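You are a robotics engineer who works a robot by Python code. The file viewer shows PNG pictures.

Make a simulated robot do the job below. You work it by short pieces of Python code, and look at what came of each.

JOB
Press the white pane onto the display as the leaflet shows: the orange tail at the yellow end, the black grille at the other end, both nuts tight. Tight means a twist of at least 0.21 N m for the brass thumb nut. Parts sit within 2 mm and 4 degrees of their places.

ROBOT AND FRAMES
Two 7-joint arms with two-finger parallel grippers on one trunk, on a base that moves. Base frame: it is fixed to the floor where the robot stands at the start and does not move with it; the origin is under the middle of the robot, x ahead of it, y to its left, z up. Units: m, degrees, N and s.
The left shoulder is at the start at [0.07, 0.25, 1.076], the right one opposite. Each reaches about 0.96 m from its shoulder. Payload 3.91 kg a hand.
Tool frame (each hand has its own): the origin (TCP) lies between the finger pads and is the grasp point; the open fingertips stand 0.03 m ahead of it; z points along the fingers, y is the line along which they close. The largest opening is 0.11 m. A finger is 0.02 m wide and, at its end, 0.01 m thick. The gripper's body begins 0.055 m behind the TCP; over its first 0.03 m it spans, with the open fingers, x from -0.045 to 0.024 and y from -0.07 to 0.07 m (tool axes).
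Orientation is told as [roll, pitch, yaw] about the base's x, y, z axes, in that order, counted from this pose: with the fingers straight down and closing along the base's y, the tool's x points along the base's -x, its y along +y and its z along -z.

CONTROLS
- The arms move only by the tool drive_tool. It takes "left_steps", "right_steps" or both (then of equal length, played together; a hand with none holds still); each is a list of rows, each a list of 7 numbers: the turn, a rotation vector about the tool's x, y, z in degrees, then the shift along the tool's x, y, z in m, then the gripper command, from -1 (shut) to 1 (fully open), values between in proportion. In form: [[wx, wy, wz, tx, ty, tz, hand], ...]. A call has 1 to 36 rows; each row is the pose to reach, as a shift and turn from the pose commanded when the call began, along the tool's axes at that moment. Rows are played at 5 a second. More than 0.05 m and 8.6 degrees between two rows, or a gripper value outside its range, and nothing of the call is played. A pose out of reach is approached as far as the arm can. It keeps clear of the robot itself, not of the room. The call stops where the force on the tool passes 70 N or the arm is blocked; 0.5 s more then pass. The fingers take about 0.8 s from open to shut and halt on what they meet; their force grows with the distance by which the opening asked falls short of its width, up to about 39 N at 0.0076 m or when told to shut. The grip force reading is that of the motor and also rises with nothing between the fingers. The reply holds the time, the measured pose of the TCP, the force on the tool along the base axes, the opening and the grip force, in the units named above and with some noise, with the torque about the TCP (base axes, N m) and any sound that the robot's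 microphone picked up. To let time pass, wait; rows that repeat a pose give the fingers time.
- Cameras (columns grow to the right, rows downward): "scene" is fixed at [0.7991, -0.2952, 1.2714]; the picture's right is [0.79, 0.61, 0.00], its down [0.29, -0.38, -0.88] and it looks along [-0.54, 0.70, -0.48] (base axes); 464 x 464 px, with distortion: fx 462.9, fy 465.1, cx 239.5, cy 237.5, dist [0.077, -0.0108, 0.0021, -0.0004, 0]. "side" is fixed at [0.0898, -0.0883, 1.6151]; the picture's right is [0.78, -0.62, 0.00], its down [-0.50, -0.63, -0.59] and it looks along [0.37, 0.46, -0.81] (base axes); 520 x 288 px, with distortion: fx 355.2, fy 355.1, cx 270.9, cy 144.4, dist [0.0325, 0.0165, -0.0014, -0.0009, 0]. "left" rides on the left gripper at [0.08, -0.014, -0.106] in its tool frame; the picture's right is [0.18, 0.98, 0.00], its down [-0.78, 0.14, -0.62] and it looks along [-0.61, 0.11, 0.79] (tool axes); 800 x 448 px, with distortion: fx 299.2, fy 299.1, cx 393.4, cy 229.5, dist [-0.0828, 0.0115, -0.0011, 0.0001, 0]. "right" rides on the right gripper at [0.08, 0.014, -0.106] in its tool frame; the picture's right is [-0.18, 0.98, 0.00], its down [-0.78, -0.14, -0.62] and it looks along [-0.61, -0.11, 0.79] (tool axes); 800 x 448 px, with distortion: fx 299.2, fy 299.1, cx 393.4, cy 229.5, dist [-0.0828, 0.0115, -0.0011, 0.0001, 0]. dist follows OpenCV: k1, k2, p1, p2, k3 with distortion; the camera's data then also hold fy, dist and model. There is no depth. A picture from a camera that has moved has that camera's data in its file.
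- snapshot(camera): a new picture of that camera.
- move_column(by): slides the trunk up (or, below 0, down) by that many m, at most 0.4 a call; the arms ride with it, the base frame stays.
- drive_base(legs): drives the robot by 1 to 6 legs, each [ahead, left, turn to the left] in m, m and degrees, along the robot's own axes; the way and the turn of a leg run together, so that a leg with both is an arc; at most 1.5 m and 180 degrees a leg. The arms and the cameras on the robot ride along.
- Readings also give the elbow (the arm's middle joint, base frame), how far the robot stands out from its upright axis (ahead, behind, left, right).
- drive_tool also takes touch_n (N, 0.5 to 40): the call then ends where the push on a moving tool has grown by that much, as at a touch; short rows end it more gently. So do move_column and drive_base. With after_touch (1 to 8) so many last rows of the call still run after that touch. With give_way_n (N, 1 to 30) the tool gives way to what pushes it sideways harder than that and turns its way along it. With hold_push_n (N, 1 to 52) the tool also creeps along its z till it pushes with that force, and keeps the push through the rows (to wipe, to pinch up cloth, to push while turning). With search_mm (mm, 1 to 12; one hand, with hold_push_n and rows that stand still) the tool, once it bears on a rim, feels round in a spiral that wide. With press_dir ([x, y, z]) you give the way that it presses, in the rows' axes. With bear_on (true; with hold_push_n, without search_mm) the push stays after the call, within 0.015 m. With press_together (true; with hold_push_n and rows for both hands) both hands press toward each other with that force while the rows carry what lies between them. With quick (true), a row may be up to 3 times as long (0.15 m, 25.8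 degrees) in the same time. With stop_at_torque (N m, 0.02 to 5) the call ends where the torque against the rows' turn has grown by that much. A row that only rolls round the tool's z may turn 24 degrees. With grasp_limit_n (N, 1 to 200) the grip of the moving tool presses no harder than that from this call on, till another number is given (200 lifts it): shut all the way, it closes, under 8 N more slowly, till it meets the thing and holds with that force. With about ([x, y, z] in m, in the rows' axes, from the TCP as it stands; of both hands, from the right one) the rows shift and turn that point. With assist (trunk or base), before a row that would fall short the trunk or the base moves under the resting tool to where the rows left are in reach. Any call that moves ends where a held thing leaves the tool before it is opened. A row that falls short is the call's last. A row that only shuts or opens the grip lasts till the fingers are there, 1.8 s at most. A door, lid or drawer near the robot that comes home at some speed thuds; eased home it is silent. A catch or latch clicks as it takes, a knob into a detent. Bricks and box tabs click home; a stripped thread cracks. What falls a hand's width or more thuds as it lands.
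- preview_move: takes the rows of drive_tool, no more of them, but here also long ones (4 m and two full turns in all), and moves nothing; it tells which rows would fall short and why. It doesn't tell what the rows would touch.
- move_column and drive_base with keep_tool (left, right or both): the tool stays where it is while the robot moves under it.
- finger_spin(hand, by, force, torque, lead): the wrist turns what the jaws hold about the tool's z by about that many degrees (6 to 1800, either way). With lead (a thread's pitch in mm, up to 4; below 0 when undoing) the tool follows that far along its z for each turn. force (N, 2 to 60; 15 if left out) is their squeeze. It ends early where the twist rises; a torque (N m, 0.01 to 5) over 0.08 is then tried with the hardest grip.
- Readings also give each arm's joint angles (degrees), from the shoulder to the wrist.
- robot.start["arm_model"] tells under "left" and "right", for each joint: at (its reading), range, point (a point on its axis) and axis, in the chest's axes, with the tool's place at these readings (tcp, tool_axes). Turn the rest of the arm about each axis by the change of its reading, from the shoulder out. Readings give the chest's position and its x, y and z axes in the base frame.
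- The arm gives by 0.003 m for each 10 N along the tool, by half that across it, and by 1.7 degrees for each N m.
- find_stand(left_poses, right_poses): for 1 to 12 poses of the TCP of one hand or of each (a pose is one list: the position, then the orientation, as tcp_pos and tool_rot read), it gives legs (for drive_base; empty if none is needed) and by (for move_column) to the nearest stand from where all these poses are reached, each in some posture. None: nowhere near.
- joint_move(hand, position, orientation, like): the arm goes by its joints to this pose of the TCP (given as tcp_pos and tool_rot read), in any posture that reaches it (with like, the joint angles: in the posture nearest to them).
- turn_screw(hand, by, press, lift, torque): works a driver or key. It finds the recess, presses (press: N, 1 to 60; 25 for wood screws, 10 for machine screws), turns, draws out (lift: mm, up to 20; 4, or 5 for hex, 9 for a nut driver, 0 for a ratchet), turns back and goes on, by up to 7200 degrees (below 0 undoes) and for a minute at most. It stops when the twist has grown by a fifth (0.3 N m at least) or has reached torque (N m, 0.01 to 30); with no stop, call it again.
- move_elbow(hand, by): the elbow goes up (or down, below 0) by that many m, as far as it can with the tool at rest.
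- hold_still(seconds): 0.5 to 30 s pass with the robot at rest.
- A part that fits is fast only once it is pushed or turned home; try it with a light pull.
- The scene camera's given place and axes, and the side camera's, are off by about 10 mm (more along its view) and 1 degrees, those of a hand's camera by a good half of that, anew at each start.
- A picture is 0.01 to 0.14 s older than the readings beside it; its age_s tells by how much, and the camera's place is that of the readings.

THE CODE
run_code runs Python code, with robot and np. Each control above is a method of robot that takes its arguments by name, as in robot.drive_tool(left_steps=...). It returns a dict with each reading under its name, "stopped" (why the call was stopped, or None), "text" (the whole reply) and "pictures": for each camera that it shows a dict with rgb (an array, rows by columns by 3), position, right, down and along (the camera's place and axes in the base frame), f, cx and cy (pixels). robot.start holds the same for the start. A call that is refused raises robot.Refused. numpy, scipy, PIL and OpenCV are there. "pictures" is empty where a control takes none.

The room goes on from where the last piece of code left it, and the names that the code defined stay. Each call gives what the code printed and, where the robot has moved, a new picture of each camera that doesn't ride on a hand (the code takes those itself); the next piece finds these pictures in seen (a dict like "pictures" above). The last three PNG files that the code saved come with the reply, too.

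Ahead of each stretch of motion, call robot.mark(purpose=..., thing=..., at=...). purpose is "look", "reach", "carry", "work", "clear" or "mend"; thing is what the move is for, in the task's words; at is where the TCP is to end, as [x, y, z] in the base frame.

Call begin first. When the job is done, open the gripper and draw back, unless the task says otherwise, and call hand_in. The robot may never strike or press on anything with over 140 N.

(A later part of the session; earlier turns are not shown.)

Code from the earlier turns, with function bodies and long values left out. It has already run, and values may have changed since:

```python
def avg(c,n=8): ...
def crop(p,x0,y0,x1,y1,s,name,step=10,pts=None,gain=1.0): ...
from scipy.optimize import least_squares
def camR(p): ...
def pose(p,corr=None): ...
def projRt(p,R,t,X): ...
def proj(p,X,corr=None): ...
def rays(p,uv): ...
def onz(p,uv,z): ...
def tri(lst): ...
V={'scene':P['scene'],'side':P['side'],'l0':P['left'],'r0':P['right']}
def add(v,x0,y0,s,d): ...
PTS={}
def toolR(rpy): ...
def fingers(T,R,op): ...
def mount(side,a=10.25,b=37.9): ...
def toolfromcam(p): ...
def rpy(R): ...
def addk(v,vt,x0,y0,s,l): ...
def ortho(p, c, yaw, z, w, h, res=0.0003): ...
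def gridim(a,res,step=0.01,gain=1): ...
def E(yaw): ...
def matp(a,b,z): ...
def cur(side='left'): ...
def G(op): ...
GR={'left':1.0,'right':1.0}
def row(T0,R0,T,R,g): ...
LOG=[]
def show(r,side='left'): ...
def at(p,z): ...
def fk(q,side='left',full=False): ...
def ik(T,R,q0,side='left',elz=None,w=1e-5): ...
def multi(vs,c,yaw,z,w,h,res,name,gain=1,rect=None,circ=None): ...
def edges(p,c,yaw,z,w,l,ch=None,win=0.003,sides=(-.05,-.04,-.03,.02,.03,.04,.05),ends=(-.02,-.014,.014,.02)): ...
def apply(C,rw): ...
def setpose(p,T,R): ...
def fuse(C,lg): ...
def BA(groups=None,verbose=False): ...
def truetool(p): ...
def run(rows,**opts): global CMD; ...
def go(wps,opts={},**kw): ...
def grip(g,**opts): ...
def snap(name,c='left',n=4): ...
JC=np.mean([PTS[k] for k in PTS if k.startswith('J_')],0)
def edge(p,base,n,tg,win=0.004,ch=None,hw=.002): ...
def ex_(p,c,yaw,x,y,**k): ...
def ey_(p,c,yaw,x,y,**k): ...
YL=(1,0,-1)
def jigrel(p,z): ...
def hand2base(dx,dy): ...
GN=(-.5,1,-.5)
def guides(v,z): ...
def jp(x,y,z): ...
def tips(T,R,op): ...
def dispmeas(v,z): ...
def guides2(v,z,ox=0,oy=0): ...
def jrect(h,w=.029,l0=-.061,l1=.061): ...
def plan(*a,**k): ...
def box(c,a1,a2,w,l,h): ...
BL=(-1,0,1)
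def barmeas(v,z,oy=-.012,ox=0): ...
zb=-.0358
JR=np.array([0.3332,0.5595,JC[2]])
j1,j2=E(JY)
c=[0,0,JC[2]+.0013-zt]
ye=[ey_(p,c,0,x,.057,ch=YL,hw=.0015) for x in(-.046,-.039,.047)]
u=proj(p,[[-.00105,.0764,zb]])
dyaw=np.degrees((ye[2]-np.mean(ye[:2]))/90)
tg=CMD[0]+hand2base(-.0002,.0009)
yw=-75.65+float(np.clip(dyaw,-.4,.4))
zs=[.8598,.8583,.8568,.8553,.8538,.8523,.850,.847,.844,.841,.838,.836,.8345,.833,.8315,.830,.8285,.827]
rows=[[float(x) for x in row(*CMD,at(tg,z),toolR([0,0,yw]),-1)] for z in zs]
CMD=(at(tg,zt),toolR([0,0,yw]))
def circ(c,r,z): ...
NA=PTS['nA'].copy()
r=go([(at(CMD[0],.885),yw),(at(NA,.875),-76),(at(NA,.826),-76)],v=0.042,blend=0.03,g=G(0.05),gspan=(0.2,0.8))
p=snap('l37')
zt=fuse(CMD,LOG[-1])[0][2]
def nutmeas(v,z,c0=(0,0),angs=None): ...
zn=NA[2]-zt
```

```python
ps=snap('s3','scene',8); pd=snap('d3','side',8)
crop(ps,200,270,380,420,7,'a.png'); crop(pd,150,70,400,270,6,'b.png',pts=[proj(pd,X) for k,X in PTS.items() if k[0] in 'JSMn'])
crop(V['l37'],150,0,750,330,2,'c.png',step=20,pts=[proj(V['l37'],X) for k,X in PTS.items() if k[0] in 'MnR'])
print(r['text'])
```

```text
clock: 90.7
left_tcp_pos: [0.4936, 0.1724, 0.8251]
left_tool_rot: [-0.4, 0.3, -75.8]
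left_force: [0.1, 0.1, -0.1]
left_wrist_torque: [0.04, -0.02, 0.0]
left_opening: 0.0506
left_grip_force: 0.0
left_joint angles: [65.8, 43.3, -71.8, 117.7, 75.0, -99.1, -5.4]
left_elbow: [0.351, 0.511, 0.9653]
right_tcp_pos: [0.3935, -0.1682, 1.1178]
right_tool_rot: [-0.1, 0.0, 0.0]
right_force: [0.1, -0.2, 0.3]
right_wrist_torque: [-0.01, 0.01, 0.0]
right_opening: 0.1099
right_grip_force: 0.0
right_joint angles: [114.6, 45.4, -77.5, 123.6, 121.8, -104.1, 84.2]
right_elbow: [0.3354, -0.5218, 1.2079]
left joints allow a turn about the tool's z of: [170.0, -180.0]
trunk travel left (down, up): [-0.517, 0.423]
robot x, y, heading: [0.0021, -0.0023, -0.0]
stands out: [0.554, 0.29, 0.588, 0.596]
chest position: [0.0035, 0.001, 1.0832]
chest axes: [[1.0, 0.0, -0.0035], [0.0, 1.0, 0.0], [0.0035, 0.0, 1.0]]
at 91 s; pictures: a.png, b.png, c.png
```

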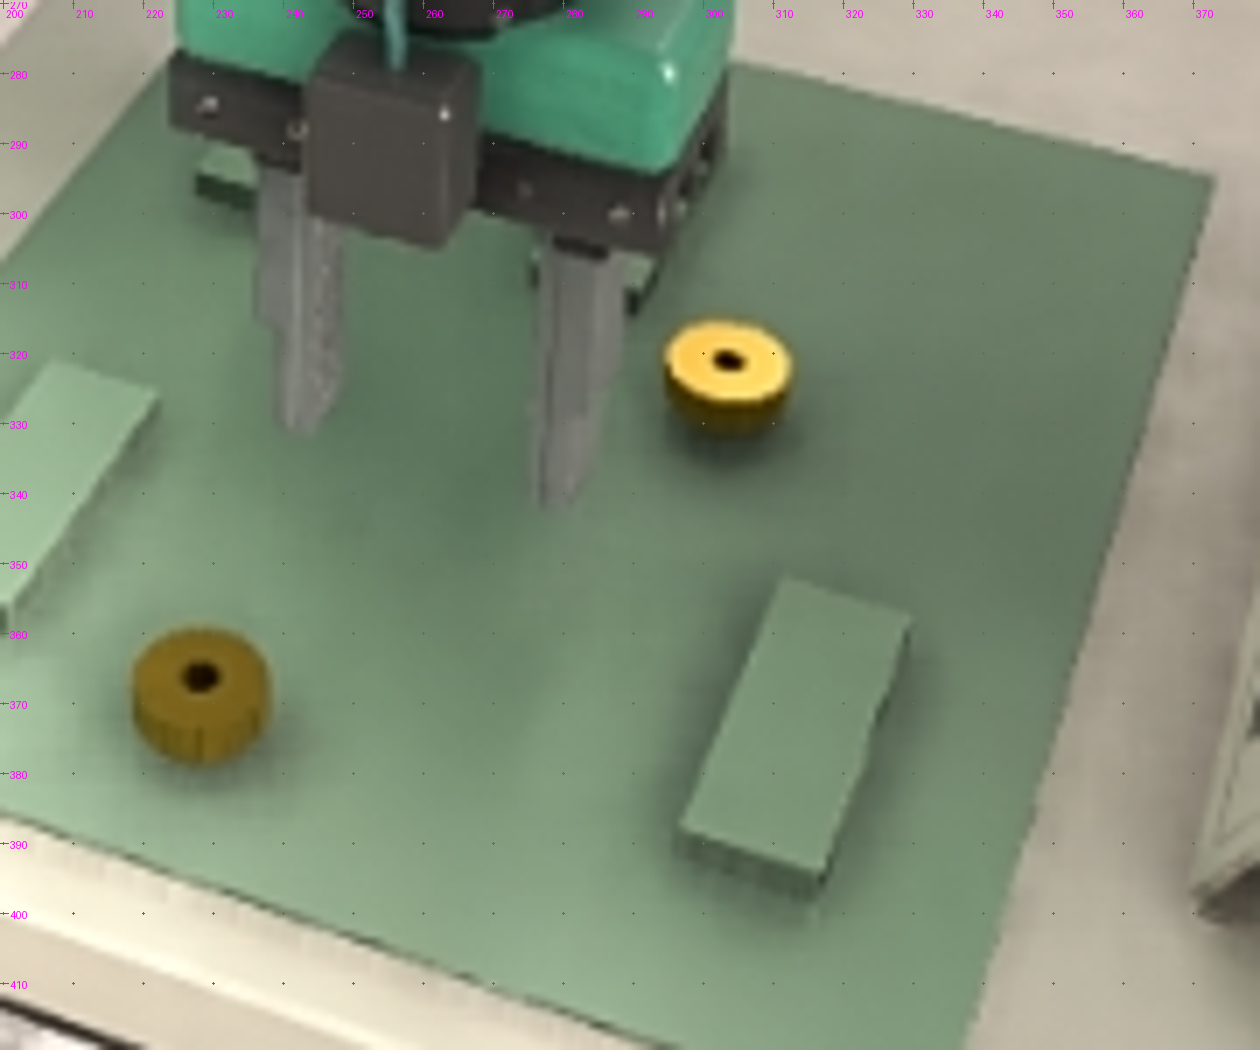

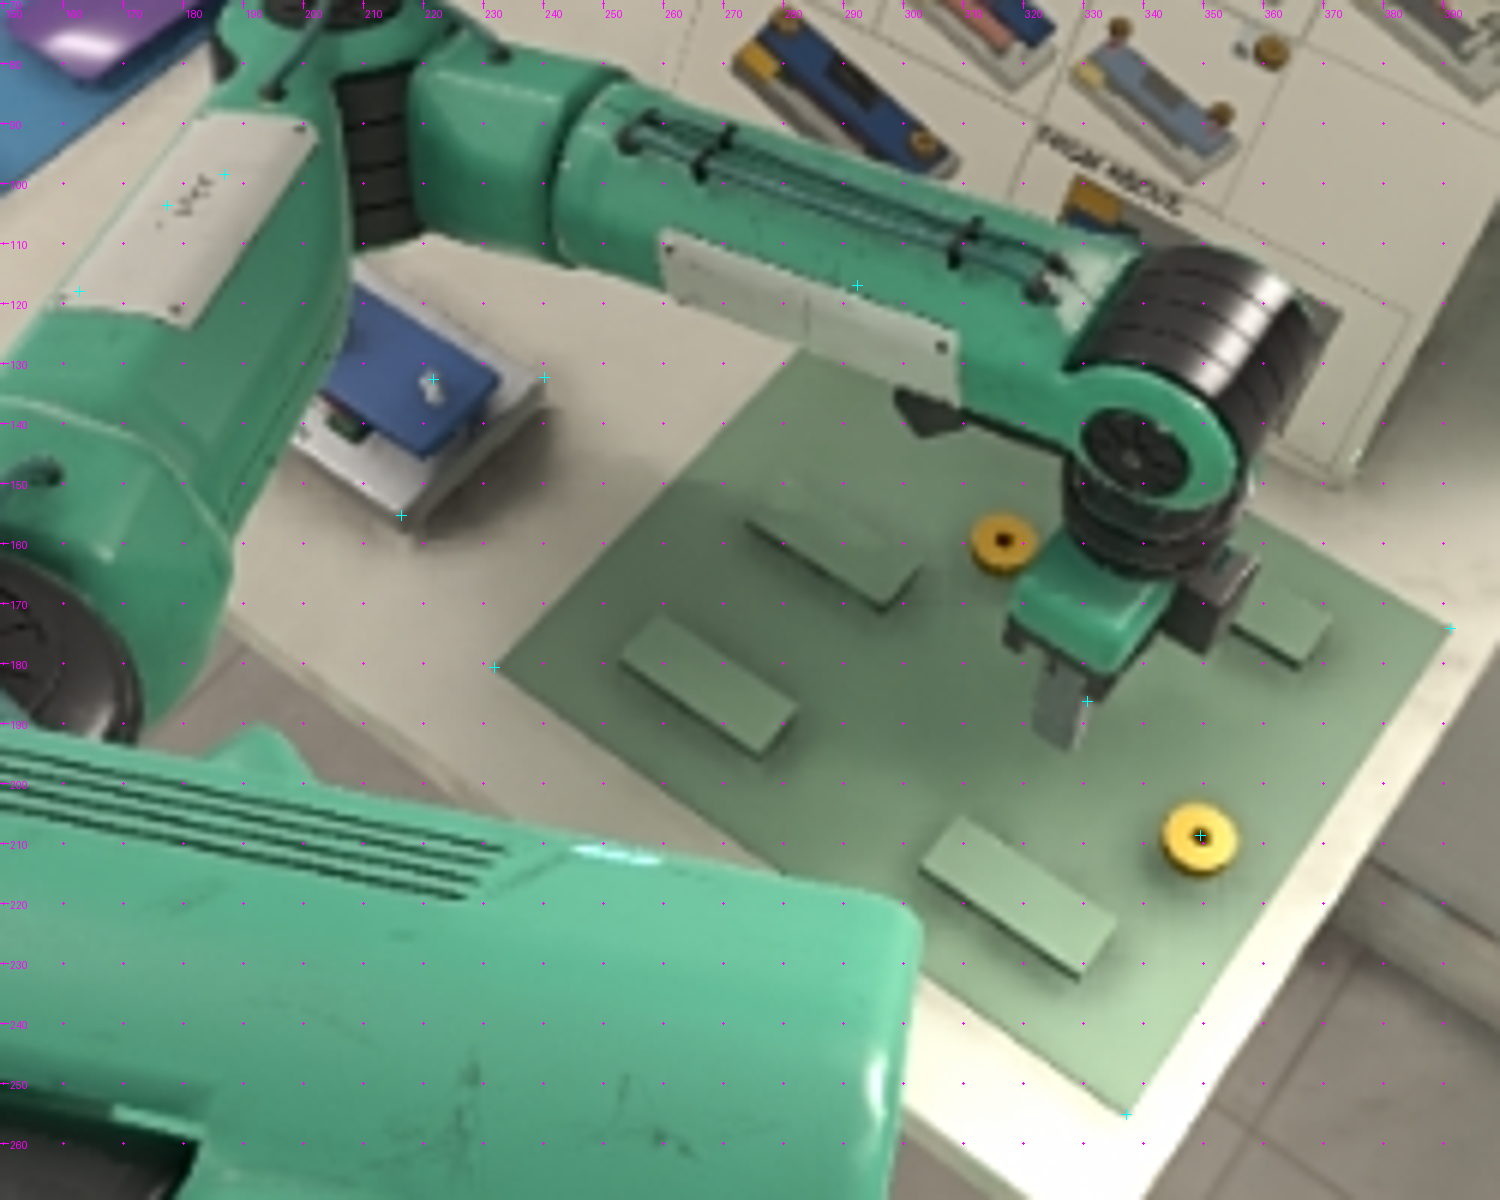

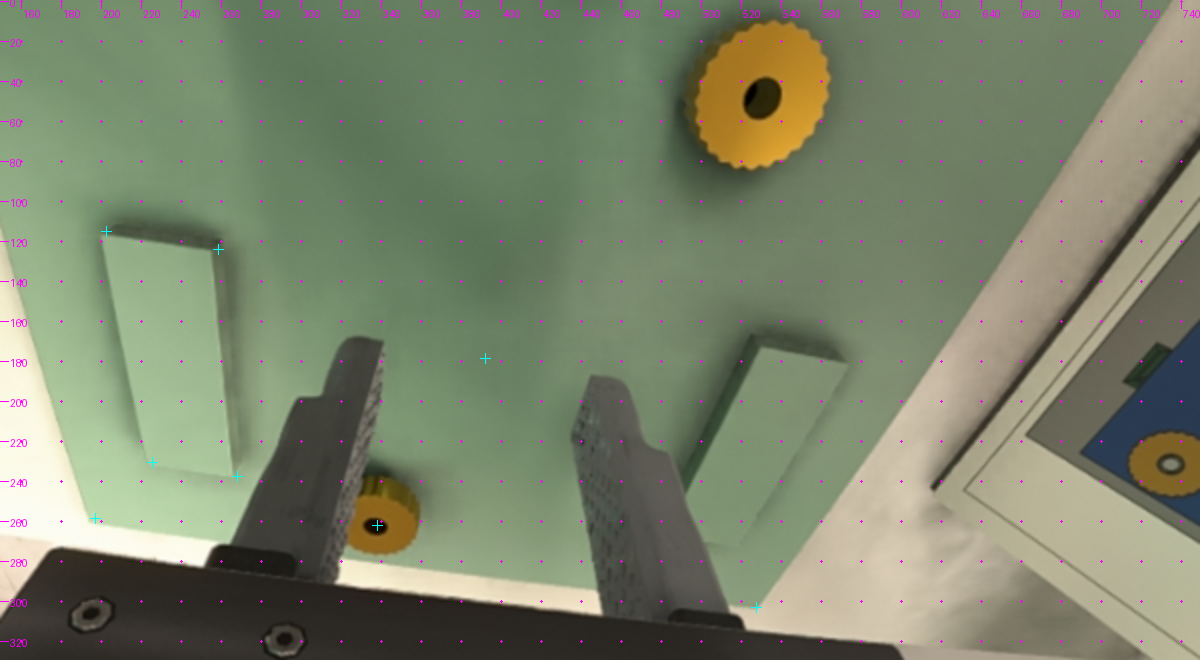

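```python
NA=tri([(ps,(200+729/7-.5,270+360/7-.5)),(pd,(150+1004/6-.5,70+540/6-.5)),(V['l37'],(150+762/2-.5,98/2-.5))]); print(NA)
p=snap('l37'); o=nutmeas('l37',.7768,NA); nutmeas('s3',.7768,NA)
NA=np.array([o[0][0]/1000,o[0][1]/1000,.7768])
robot.mark(purpose='mend',thing='brass thumb nut',at=[*NA[:2],0.798])
r=go([(at(NA,.822),-76)],v=0.03)
p=snap('l38'); zt=fuse(CMD,LOG[-1])[0][2]
zn=NA[2]-zt; o=nutmeas('l38t',zn)
multi(['l38t'],[0,0],0,zn,0.07,0.06,0.0001,'a.png',circ=[(0,0,.015),(0,0,.004)])
ps=snap('s4','scene',8); crop(ps,270,290,350,350,12,'b.png',pts=[proj(ps,circ(NA,.015,NA[2]))])
```

```text
[0.5228 0.2581 0.7764]
l37 0.7768 hole [522.37 257.91   4.23] rim [522.32 257.9   14.66]
s3 0.7768 hole [523.39 257.58   3.68] rim [523.28 257.39  14.63]
stopped None | t 92.3 | cam-tcp [0.5212 0.2584 0.8205] [ -0.32   0.09 -75.92] | read [0.5202, 0.2586, 0.8205] [-0.4, 0.2, -75.8]
   F [-0.6, 0.0, -0.5] M [0.02, 0.0, -0.01] open 0.0506 grip 0.0 q [64.7, 52.9, -69.5, 113.8, 76.2, -96.0, -18.4]
    {"left joints allow a turn about the tool's z of": [150.0, -190.0]}
   cmd [0.5224 0.2579 0.822 ] [  0.   0. -76.] 6 rows
l38t -0.04420116210365599 hole [ 1.36 -1.43  4.19] rim [ 1.38 -1.39 14.58]
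at 92 s; pictures: scene, side, a.png, b.png
```

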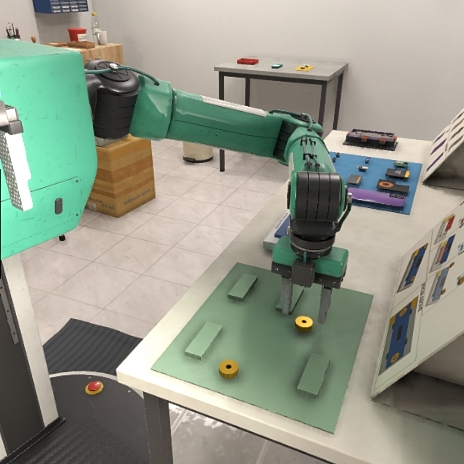

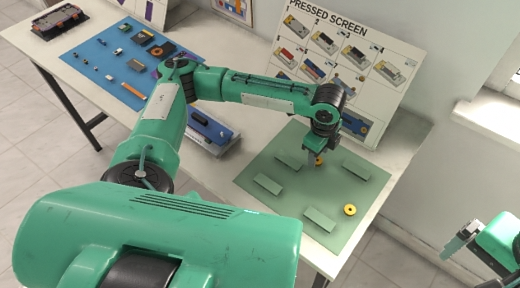

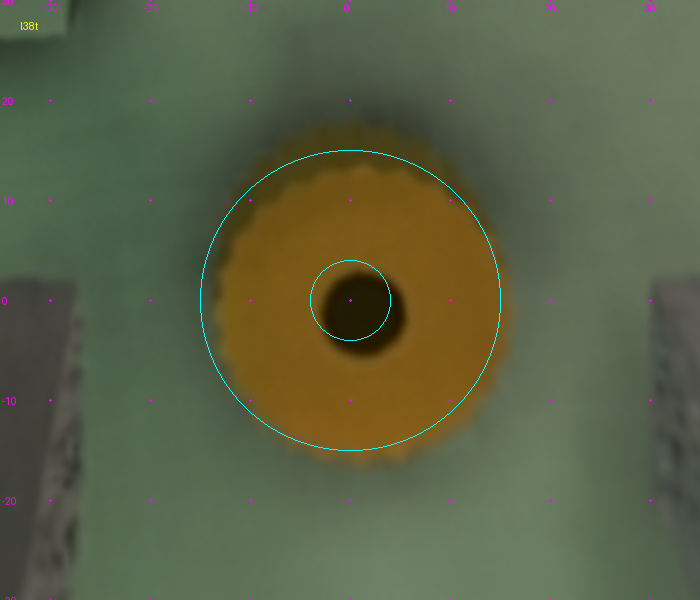

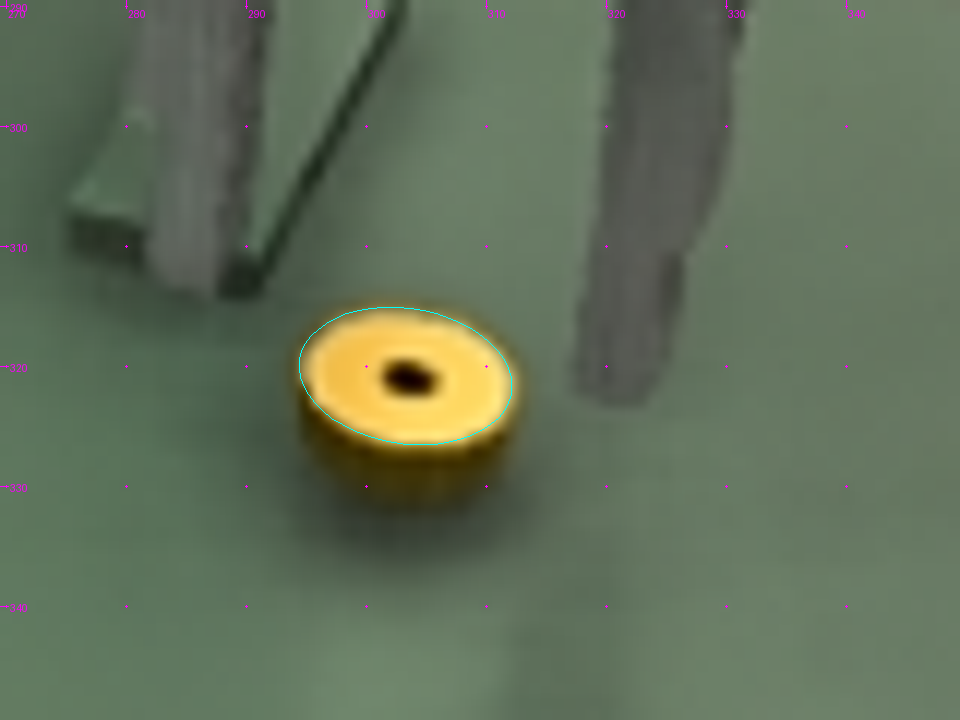

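```python
robot.mark(purpose='reach',thing='brass thumb nut',at=[*NA[:2],0.798])
tg=CMD[0]+hand2base(.0012,-.0013)
r=go([(at(tg,.812),-76),(at(tg,.7988),-76)],v=0.015,blend=0.005)
p=snap('l39'); o=nutmeas('l39t',-.021)
if np.hypot(*o[1][:2])<2.5 and abs(o[0][0]-o[1][0])<.4:
    r=grip(-1,grasp_limit_n=25)
    p=snap('l40'); o=nutmeas('l40t',-.021,angs=np.r_[40:150:10,220:330:10])
multi(['l39t','l40t'],[0,0],0,-.021,0.07,0.06,0.0001,'a.png',circ=[(0,0,.015),(0,0,.004)])
```

```text
stopped None | t 93.4 | cam-tcp [0.5228 0.2571 0.7975] [ -0.29   0.2  -75.89] | read [0.5226, 0.258, 0.7965] [-0.4, 0.3, -75.8]
   F [-0.4, 0.1, -0.5] M [0.03, 0.0, 0.0] open 0.0506 grip 0.0 q [62.7, 52.4, -70.6, 112.7, 74.0, -94.0, -18.9]
    {"left joints allow a turn about the tool's z of": [150.0, -200.0]}
   cmd [0.5238 0.2569 0.7988] [  0.   0. -76.] 4 rows
l39t -0.021 hole [-0.29 -0.21  4.22] rim [-0.29 -0.2  14.63]
stopped None | t 94.6 | cam-tcp [0.5229 0.2569 0.7971] [ -0.18   0.05 -76.18] | read [0.5227, 0.2579, 0.7966] [-0.1, 0.0, -76.2]
   F [-0.9, 0.0, 0.5] M [0.02, 0.03, 0.0] open 0.0287 grip 21.8 q [62.7, 52.5, -70.5, 112.8, 73.9, -93.8, -19.2]
    {'left_mean force': [0.07, 0.09, 0.11], 'right_mean force': [-0.02, -0.01, -0.17], "left joints allow a turn about the tool's z of": [150.0, -200.0]}
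   cmd [0.5238 0.2569 0.7988] [  0.   0. -76.] 1 rows
l40t -0.021 hole [ 0.22 -0.37  4.19] rim [ 0.21 -0.43 14.53]
at 95 s; pictures: scene, side, a.png
```

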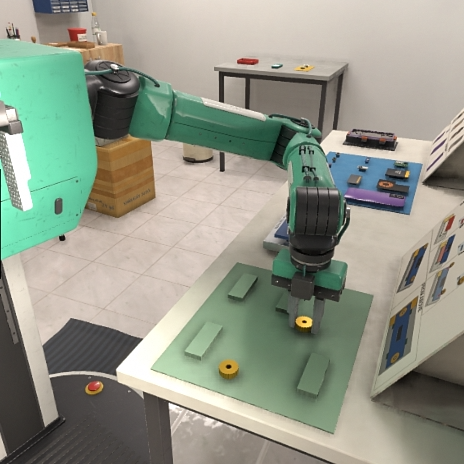

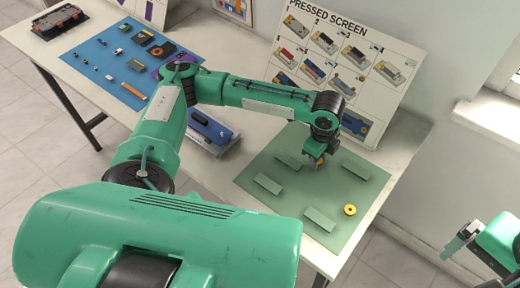

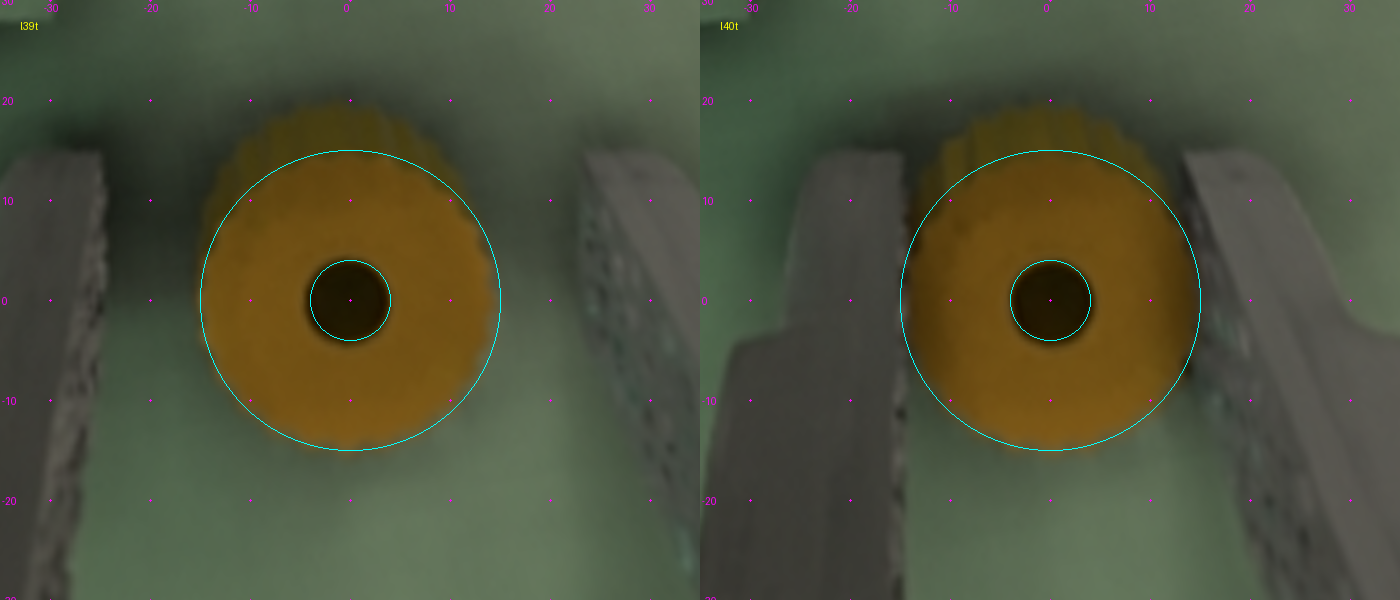

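```python
S1=JR+0.088*j2; S2=JR-0.088*j2
robot.mark(purpose='carry',thing='brass thumb nut',at=[*S1[:2],0.848])
r=go([(at(CMD[0],.885),-76),(at(S1,.895),14.3),(at(S1,.882),14.3)],v=0.04,blend=0.04)
p=snap('l41',n=8); zt=fuse(CMD,LOG[-1])[0][2]
o=nutmeas('l41t',-.021,angs=np.r_[40:150:10,220:330:10])
crop(p,150,0,650,330,3,'a.png',step=20,pts=[proj(p,X) for k,X in PTS.items() if k[0] in 'JS'])
multi(['l41t'],[0,0],0,.813-zt,0.04,0.04,0.00005,'b.png',circ=[(0,0,.003)],gain=1.4)
multi(['l41t'],[0,0],0,.7975-zt,0.16,0.12,0.00015,'c.png',circ=[(0,0,.005)],rect=(.030,.058))
```

```text
stopped None | t 98.5 | cam-tcp [0.3134 0.6455 0.8813] [ 0.32 -0.09 14.36] | read [0.3116, 0.646, 0.8811] [0.3, 0.0, 14.3]
   F [-0.7, -1.6, -0.9] M [0.03, -0.01, 0.04] open 0.0287 grip 22.1 q [61.2, 113.3, -73.3, 112.8, 96.1, -76.6, 14.7]
    {"left joints allow a turn about the tool's z of": [180.0, -160.0]}
   cmd [0.3117 0.6448 0.882 ] [ 0.   0.  14.3] 17 rows
l41t -0.021 hole [ 0.2  -0.39  4.21] rim [ 0.26 -0.39 14.46]
at 98 s; pictures: scene, side, a.png, b.png, c.png
```

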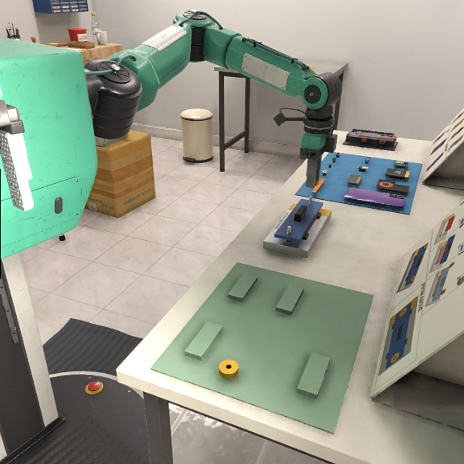

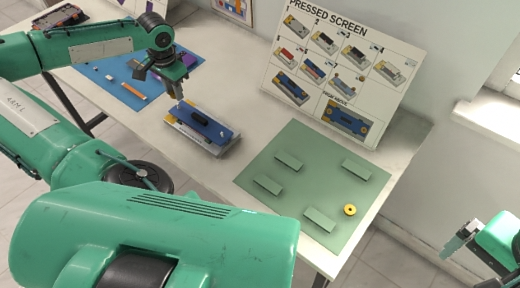

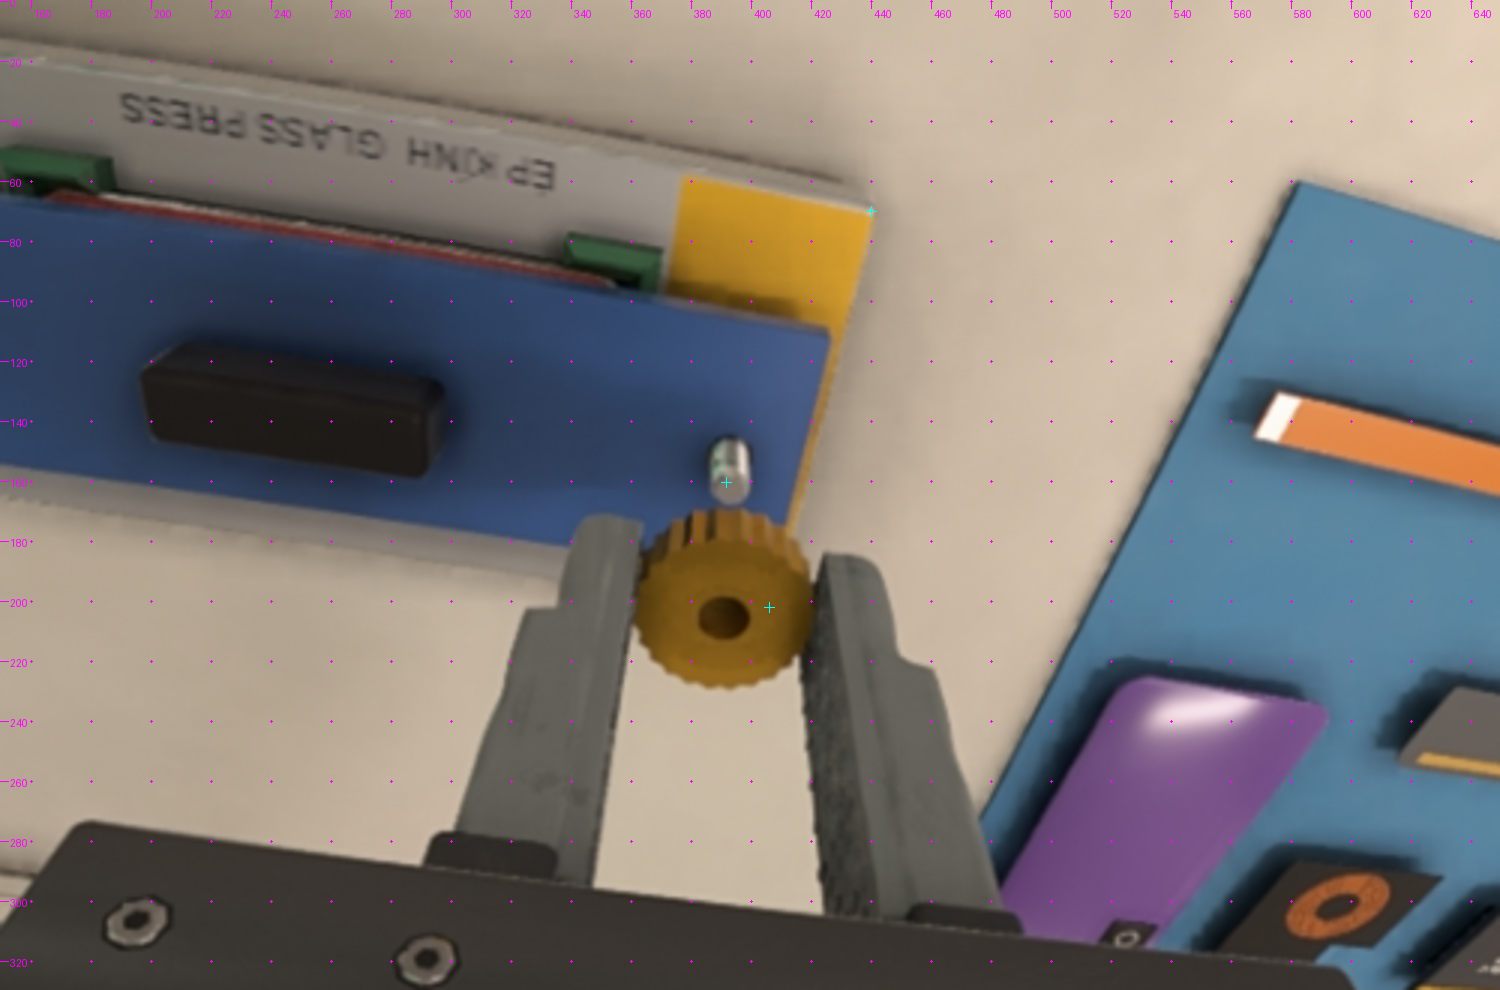

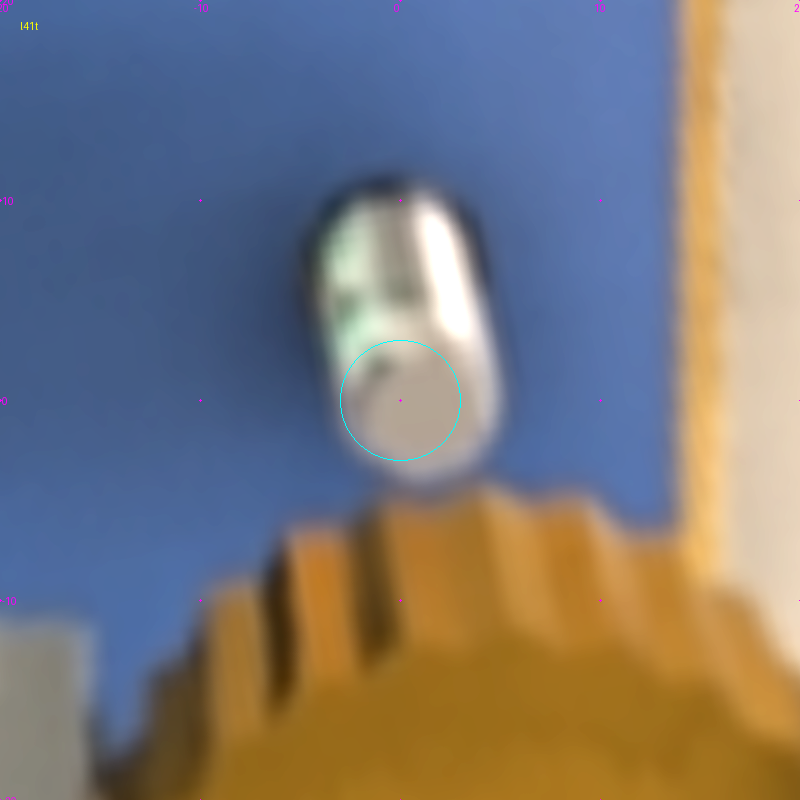

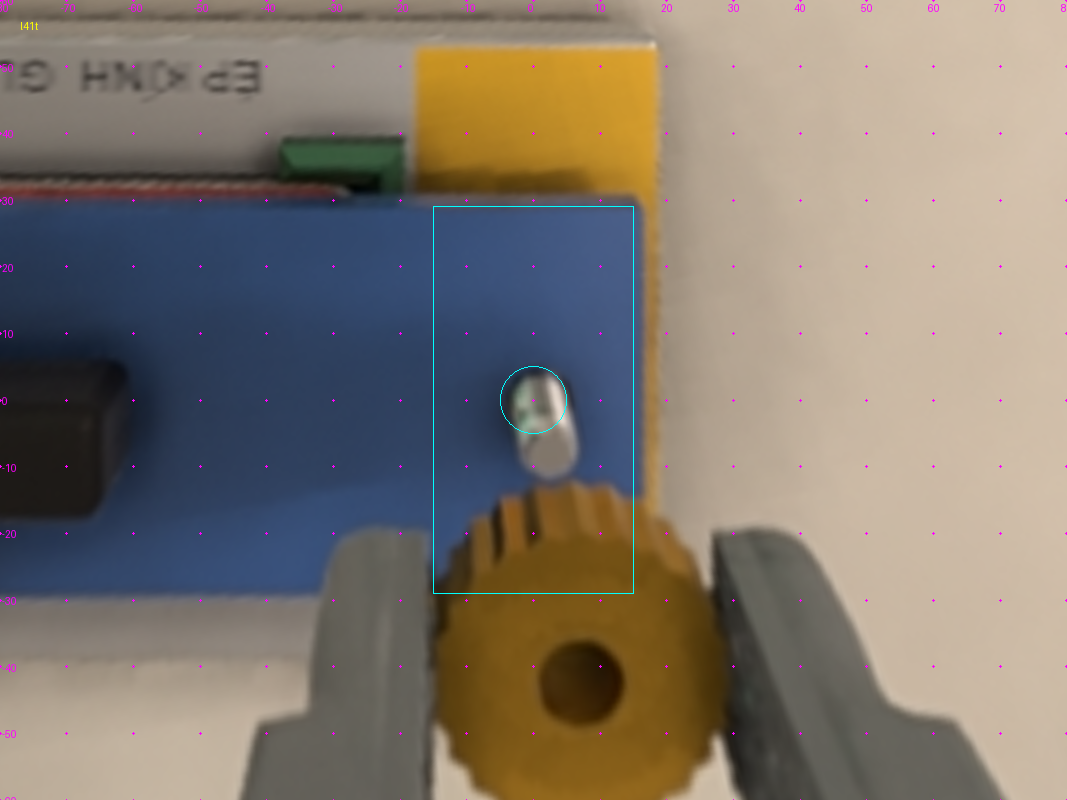

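```python
tg=CMD[0]+hand2base(.0008,0); yw=14.3
zs=[.877,.872,.867,.862,.858,.855,.853,.8515,.850,.8485,.847,.8455,.844,.8425,.841,.8395,.838,.8365,.835]
rows=[[float(x) for x in row(*CMD,at(tg,z),toolR([0,0,yw]),-1)] for z in zs]
r=run(rows,touch_n=3)
zt=CMD[0][2]; CMD=(at(tg,zt),toolR([0,0,yw]))
p=snap('l42',n=8)
o=nutmeas('l42t',-.021,angs=np.r_[40:150:10,220:330:10])
crop(p,150,0,650,330,3,'a.png',step=20)
multi(['l42t'],[0,0],0,.7975-zt,0.16,0.12,0.00015,'c.png',circ=[(0,0,.005)],rect=(.030,.058))
def barxy(v,z,sg=1):
    p=V[v]; c=[0,0,z]
    print(v,'end',[ex_(p,c,0,sg*.0155,y,win=.002,ch=BL) for y in(.024,.018)],'near',[ey_(p,c,0,sg*x,.031,win=.002,ch=BL) for x in(-.01,.008)],'far',[ey_(p,c,0,sg*x,-.029,win=.002,ch=BL) for x in(-.06,-.08)])
barxy('l41t',.7975-.8815); barxy('l42t',.7975-zt)
p=snap('s1','scene',12); crop(p,280,160,340,230,14,'b.png')
```

```text
stopped stopped in row 17 (left hand): the force on the tool changed by as much as was asked; the commanded pose now lies on the row's line, as far along as the tool got | t 102.4 | cam-tcp [0.3116 0.6467 0.839 ] [ 0.28  0.02 14.31] | read [0.3106, 0.6463, 0.8387] [0.2, -0.1, 14.2]
   F [0.1, -0.7, 0.6] M [-0.02, -0.03, 0.03] open 0.0288 grip 21.4 q [60.1, 111.7, -78.5, 112.0, 93.7, -70.8, 15.0]
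    {"left joints allow a turn about the tool's z of": [180.0, -150.0], 'stopped in row 17 (left hand)': "the force on the tool changed by as much as was asked; the commanded pose now lies on the row's line, as far along as the tool got"}
   cmd [0.3111 0.6465 0.8389] [ 0.24 -0.04 14.25] 19 rows
l42t -0.021 hole [ 0.16 -0.38  4.19] rim [ 0.6  -0.34 14.78]
l41t end [16.5, 16.55] near [31.0, 30.9] far [-29.45, -29.65]
l42t end [15.5, 15.55] near [31.25, 31.15] far [-29.7, -29.85]
at 102 s; pictures: scene, side, a.png, c.png, b.png
```

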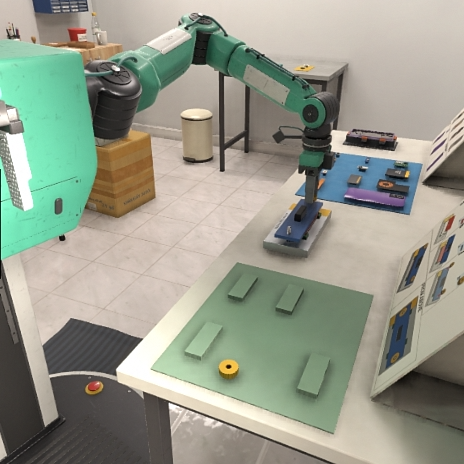

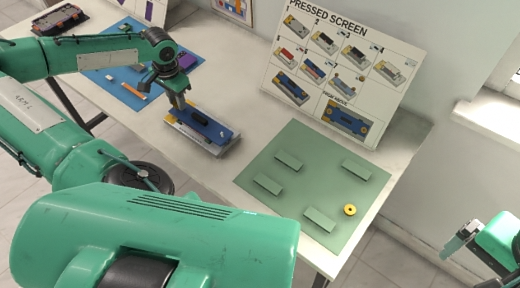

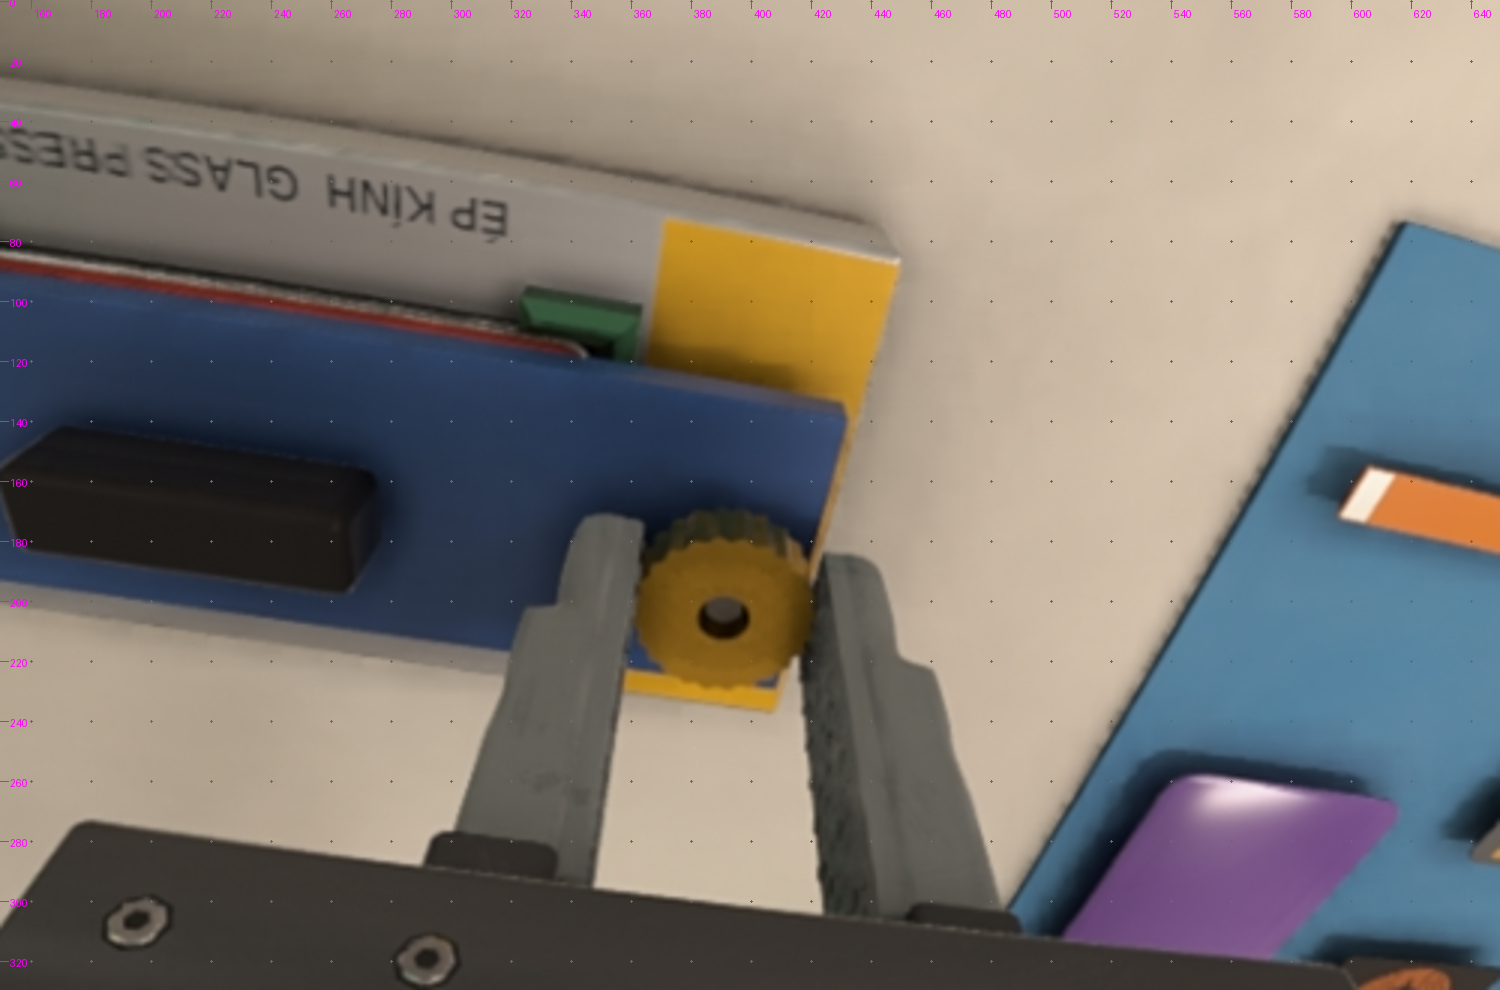

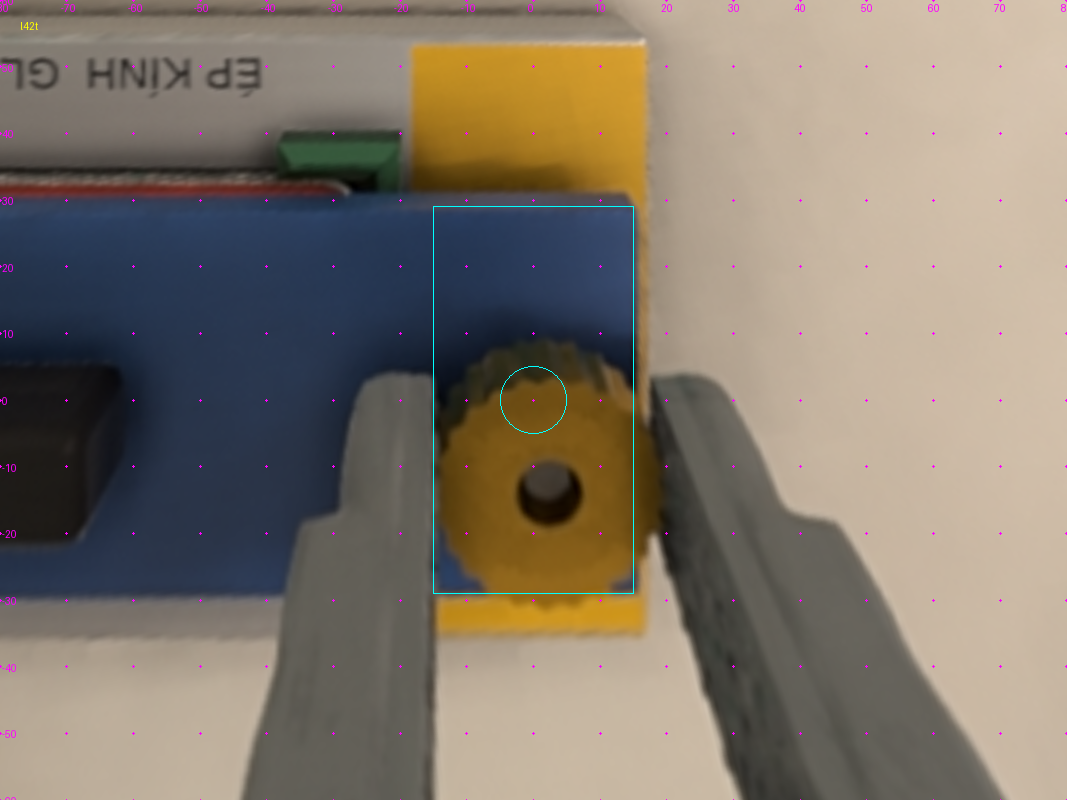

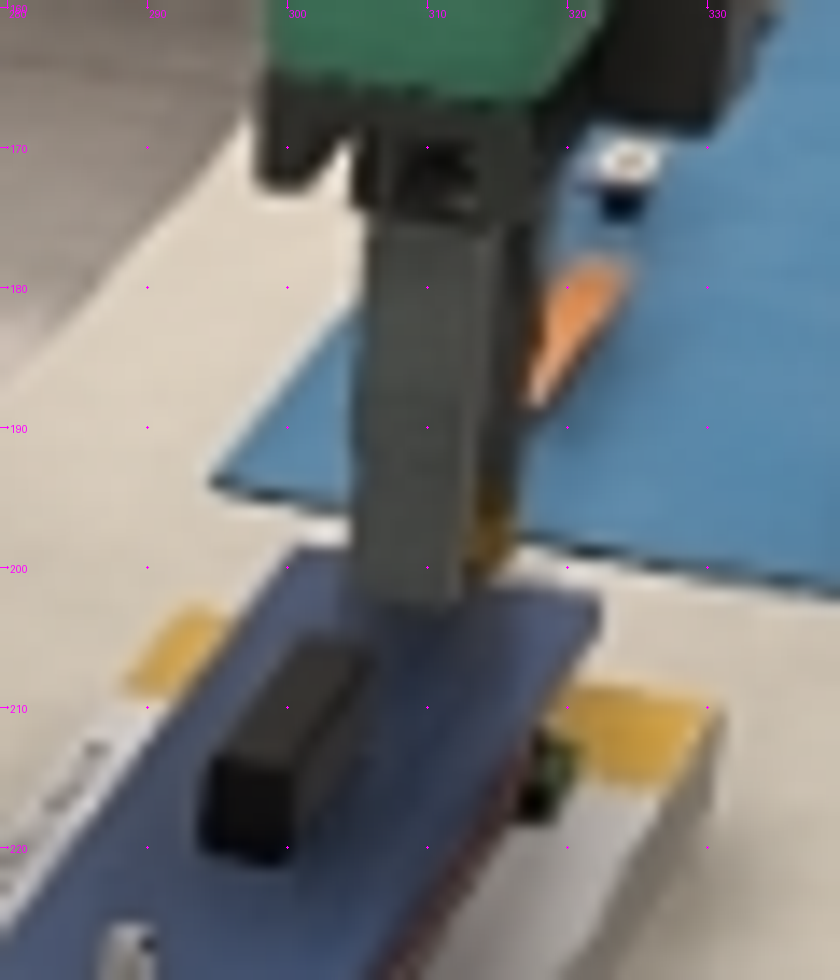

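```python
robot.mark(purpose='work',thing='brass thumb nut',at=[*S1[:2],0.835])
r=robot.finger_spin(hand='left',by=720,force=15,lead=1.25)
show(r); print(r['text'][:200],'...',r['text'][-400:]); CMD=fuse(None,LOG[-1]); GR['left']=G(r['left_opening'])
p=snap('l43',n=8); zt=CMD[0][2]
o=nutmeas('l43t',-.021)
crop(p,150,0,650,330,3,'a.png',step=20)
multi(['l42t','l43t'],[0,0],0,-.021,0.036,0.036,0.00005,'c.png',gain=1.6)
p=snap('s5','scene',12); crop(p,255,170,340,260,12,'b.png',pts=[proj(p,jrect(.0195,.029,-.103,.103))])
```

```text
stopped None | t 133.1 | cam-tcp [0.3124 0.6466 0.836 ] [ 0.52 -0.13 13.8 ] | read [0.3107, 0.6461, 0.8367] [0.6, 0.0, 13.7]
   F [0.8, -0.9, 0.9] M [-0.01, -0.03, 0.01] open 0.0447 grip 0.1 q [30.0, 116.2, -60.9, 112.1, 102.5, -56.8, 12.7]
    {'left_mean force': [-0.3, -0.51, 0.1], 'right_mean force': [0.1, -0.36, 0.03], 'fingers rolled': 720.0, 'strokes': 6}
clock: 133.1
left_tcp_pos: [0.3107, 0.6461, 0.8367]
left_tool_rot: [0.6, 0.0, 13.7]
left_force: [0.8, -0.9, 0.9]
left_mean force: [-0.3, -0.51, 0.1]
left_wrist_torque: [-0.01, -0.03, 0.01]
left_openin ... orce: 0.1
right_joint angles: [114.6, 45.3, -77.5, 123.4, 121.8, -104.2, 84.0]
right_elbow: [0.3363, -0.5217, 1.2106]
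trunk travel left (down, up): [-0.517, 0.423]
robot x, y, heading: [0.0021, -0.0023, -0.0]
stands out: [0.438, 0.29, 0.706, 0.594]
chest position: [0.0021, 0.0018, 1.0817]
chest axes: [[1.0, 0.0, -0.0023], [0.0, 1.0, -0.0012], [0.0023, 0.0012, 1.0]]
fingers rolled: 720.0
strokes: 6
l43t -0.021 hole [-0.28  0.43  2.98] rim [-0.23 -0.26 14.72]
at 133 s; pictures: scene, side, a.png, c.png, b.png
```

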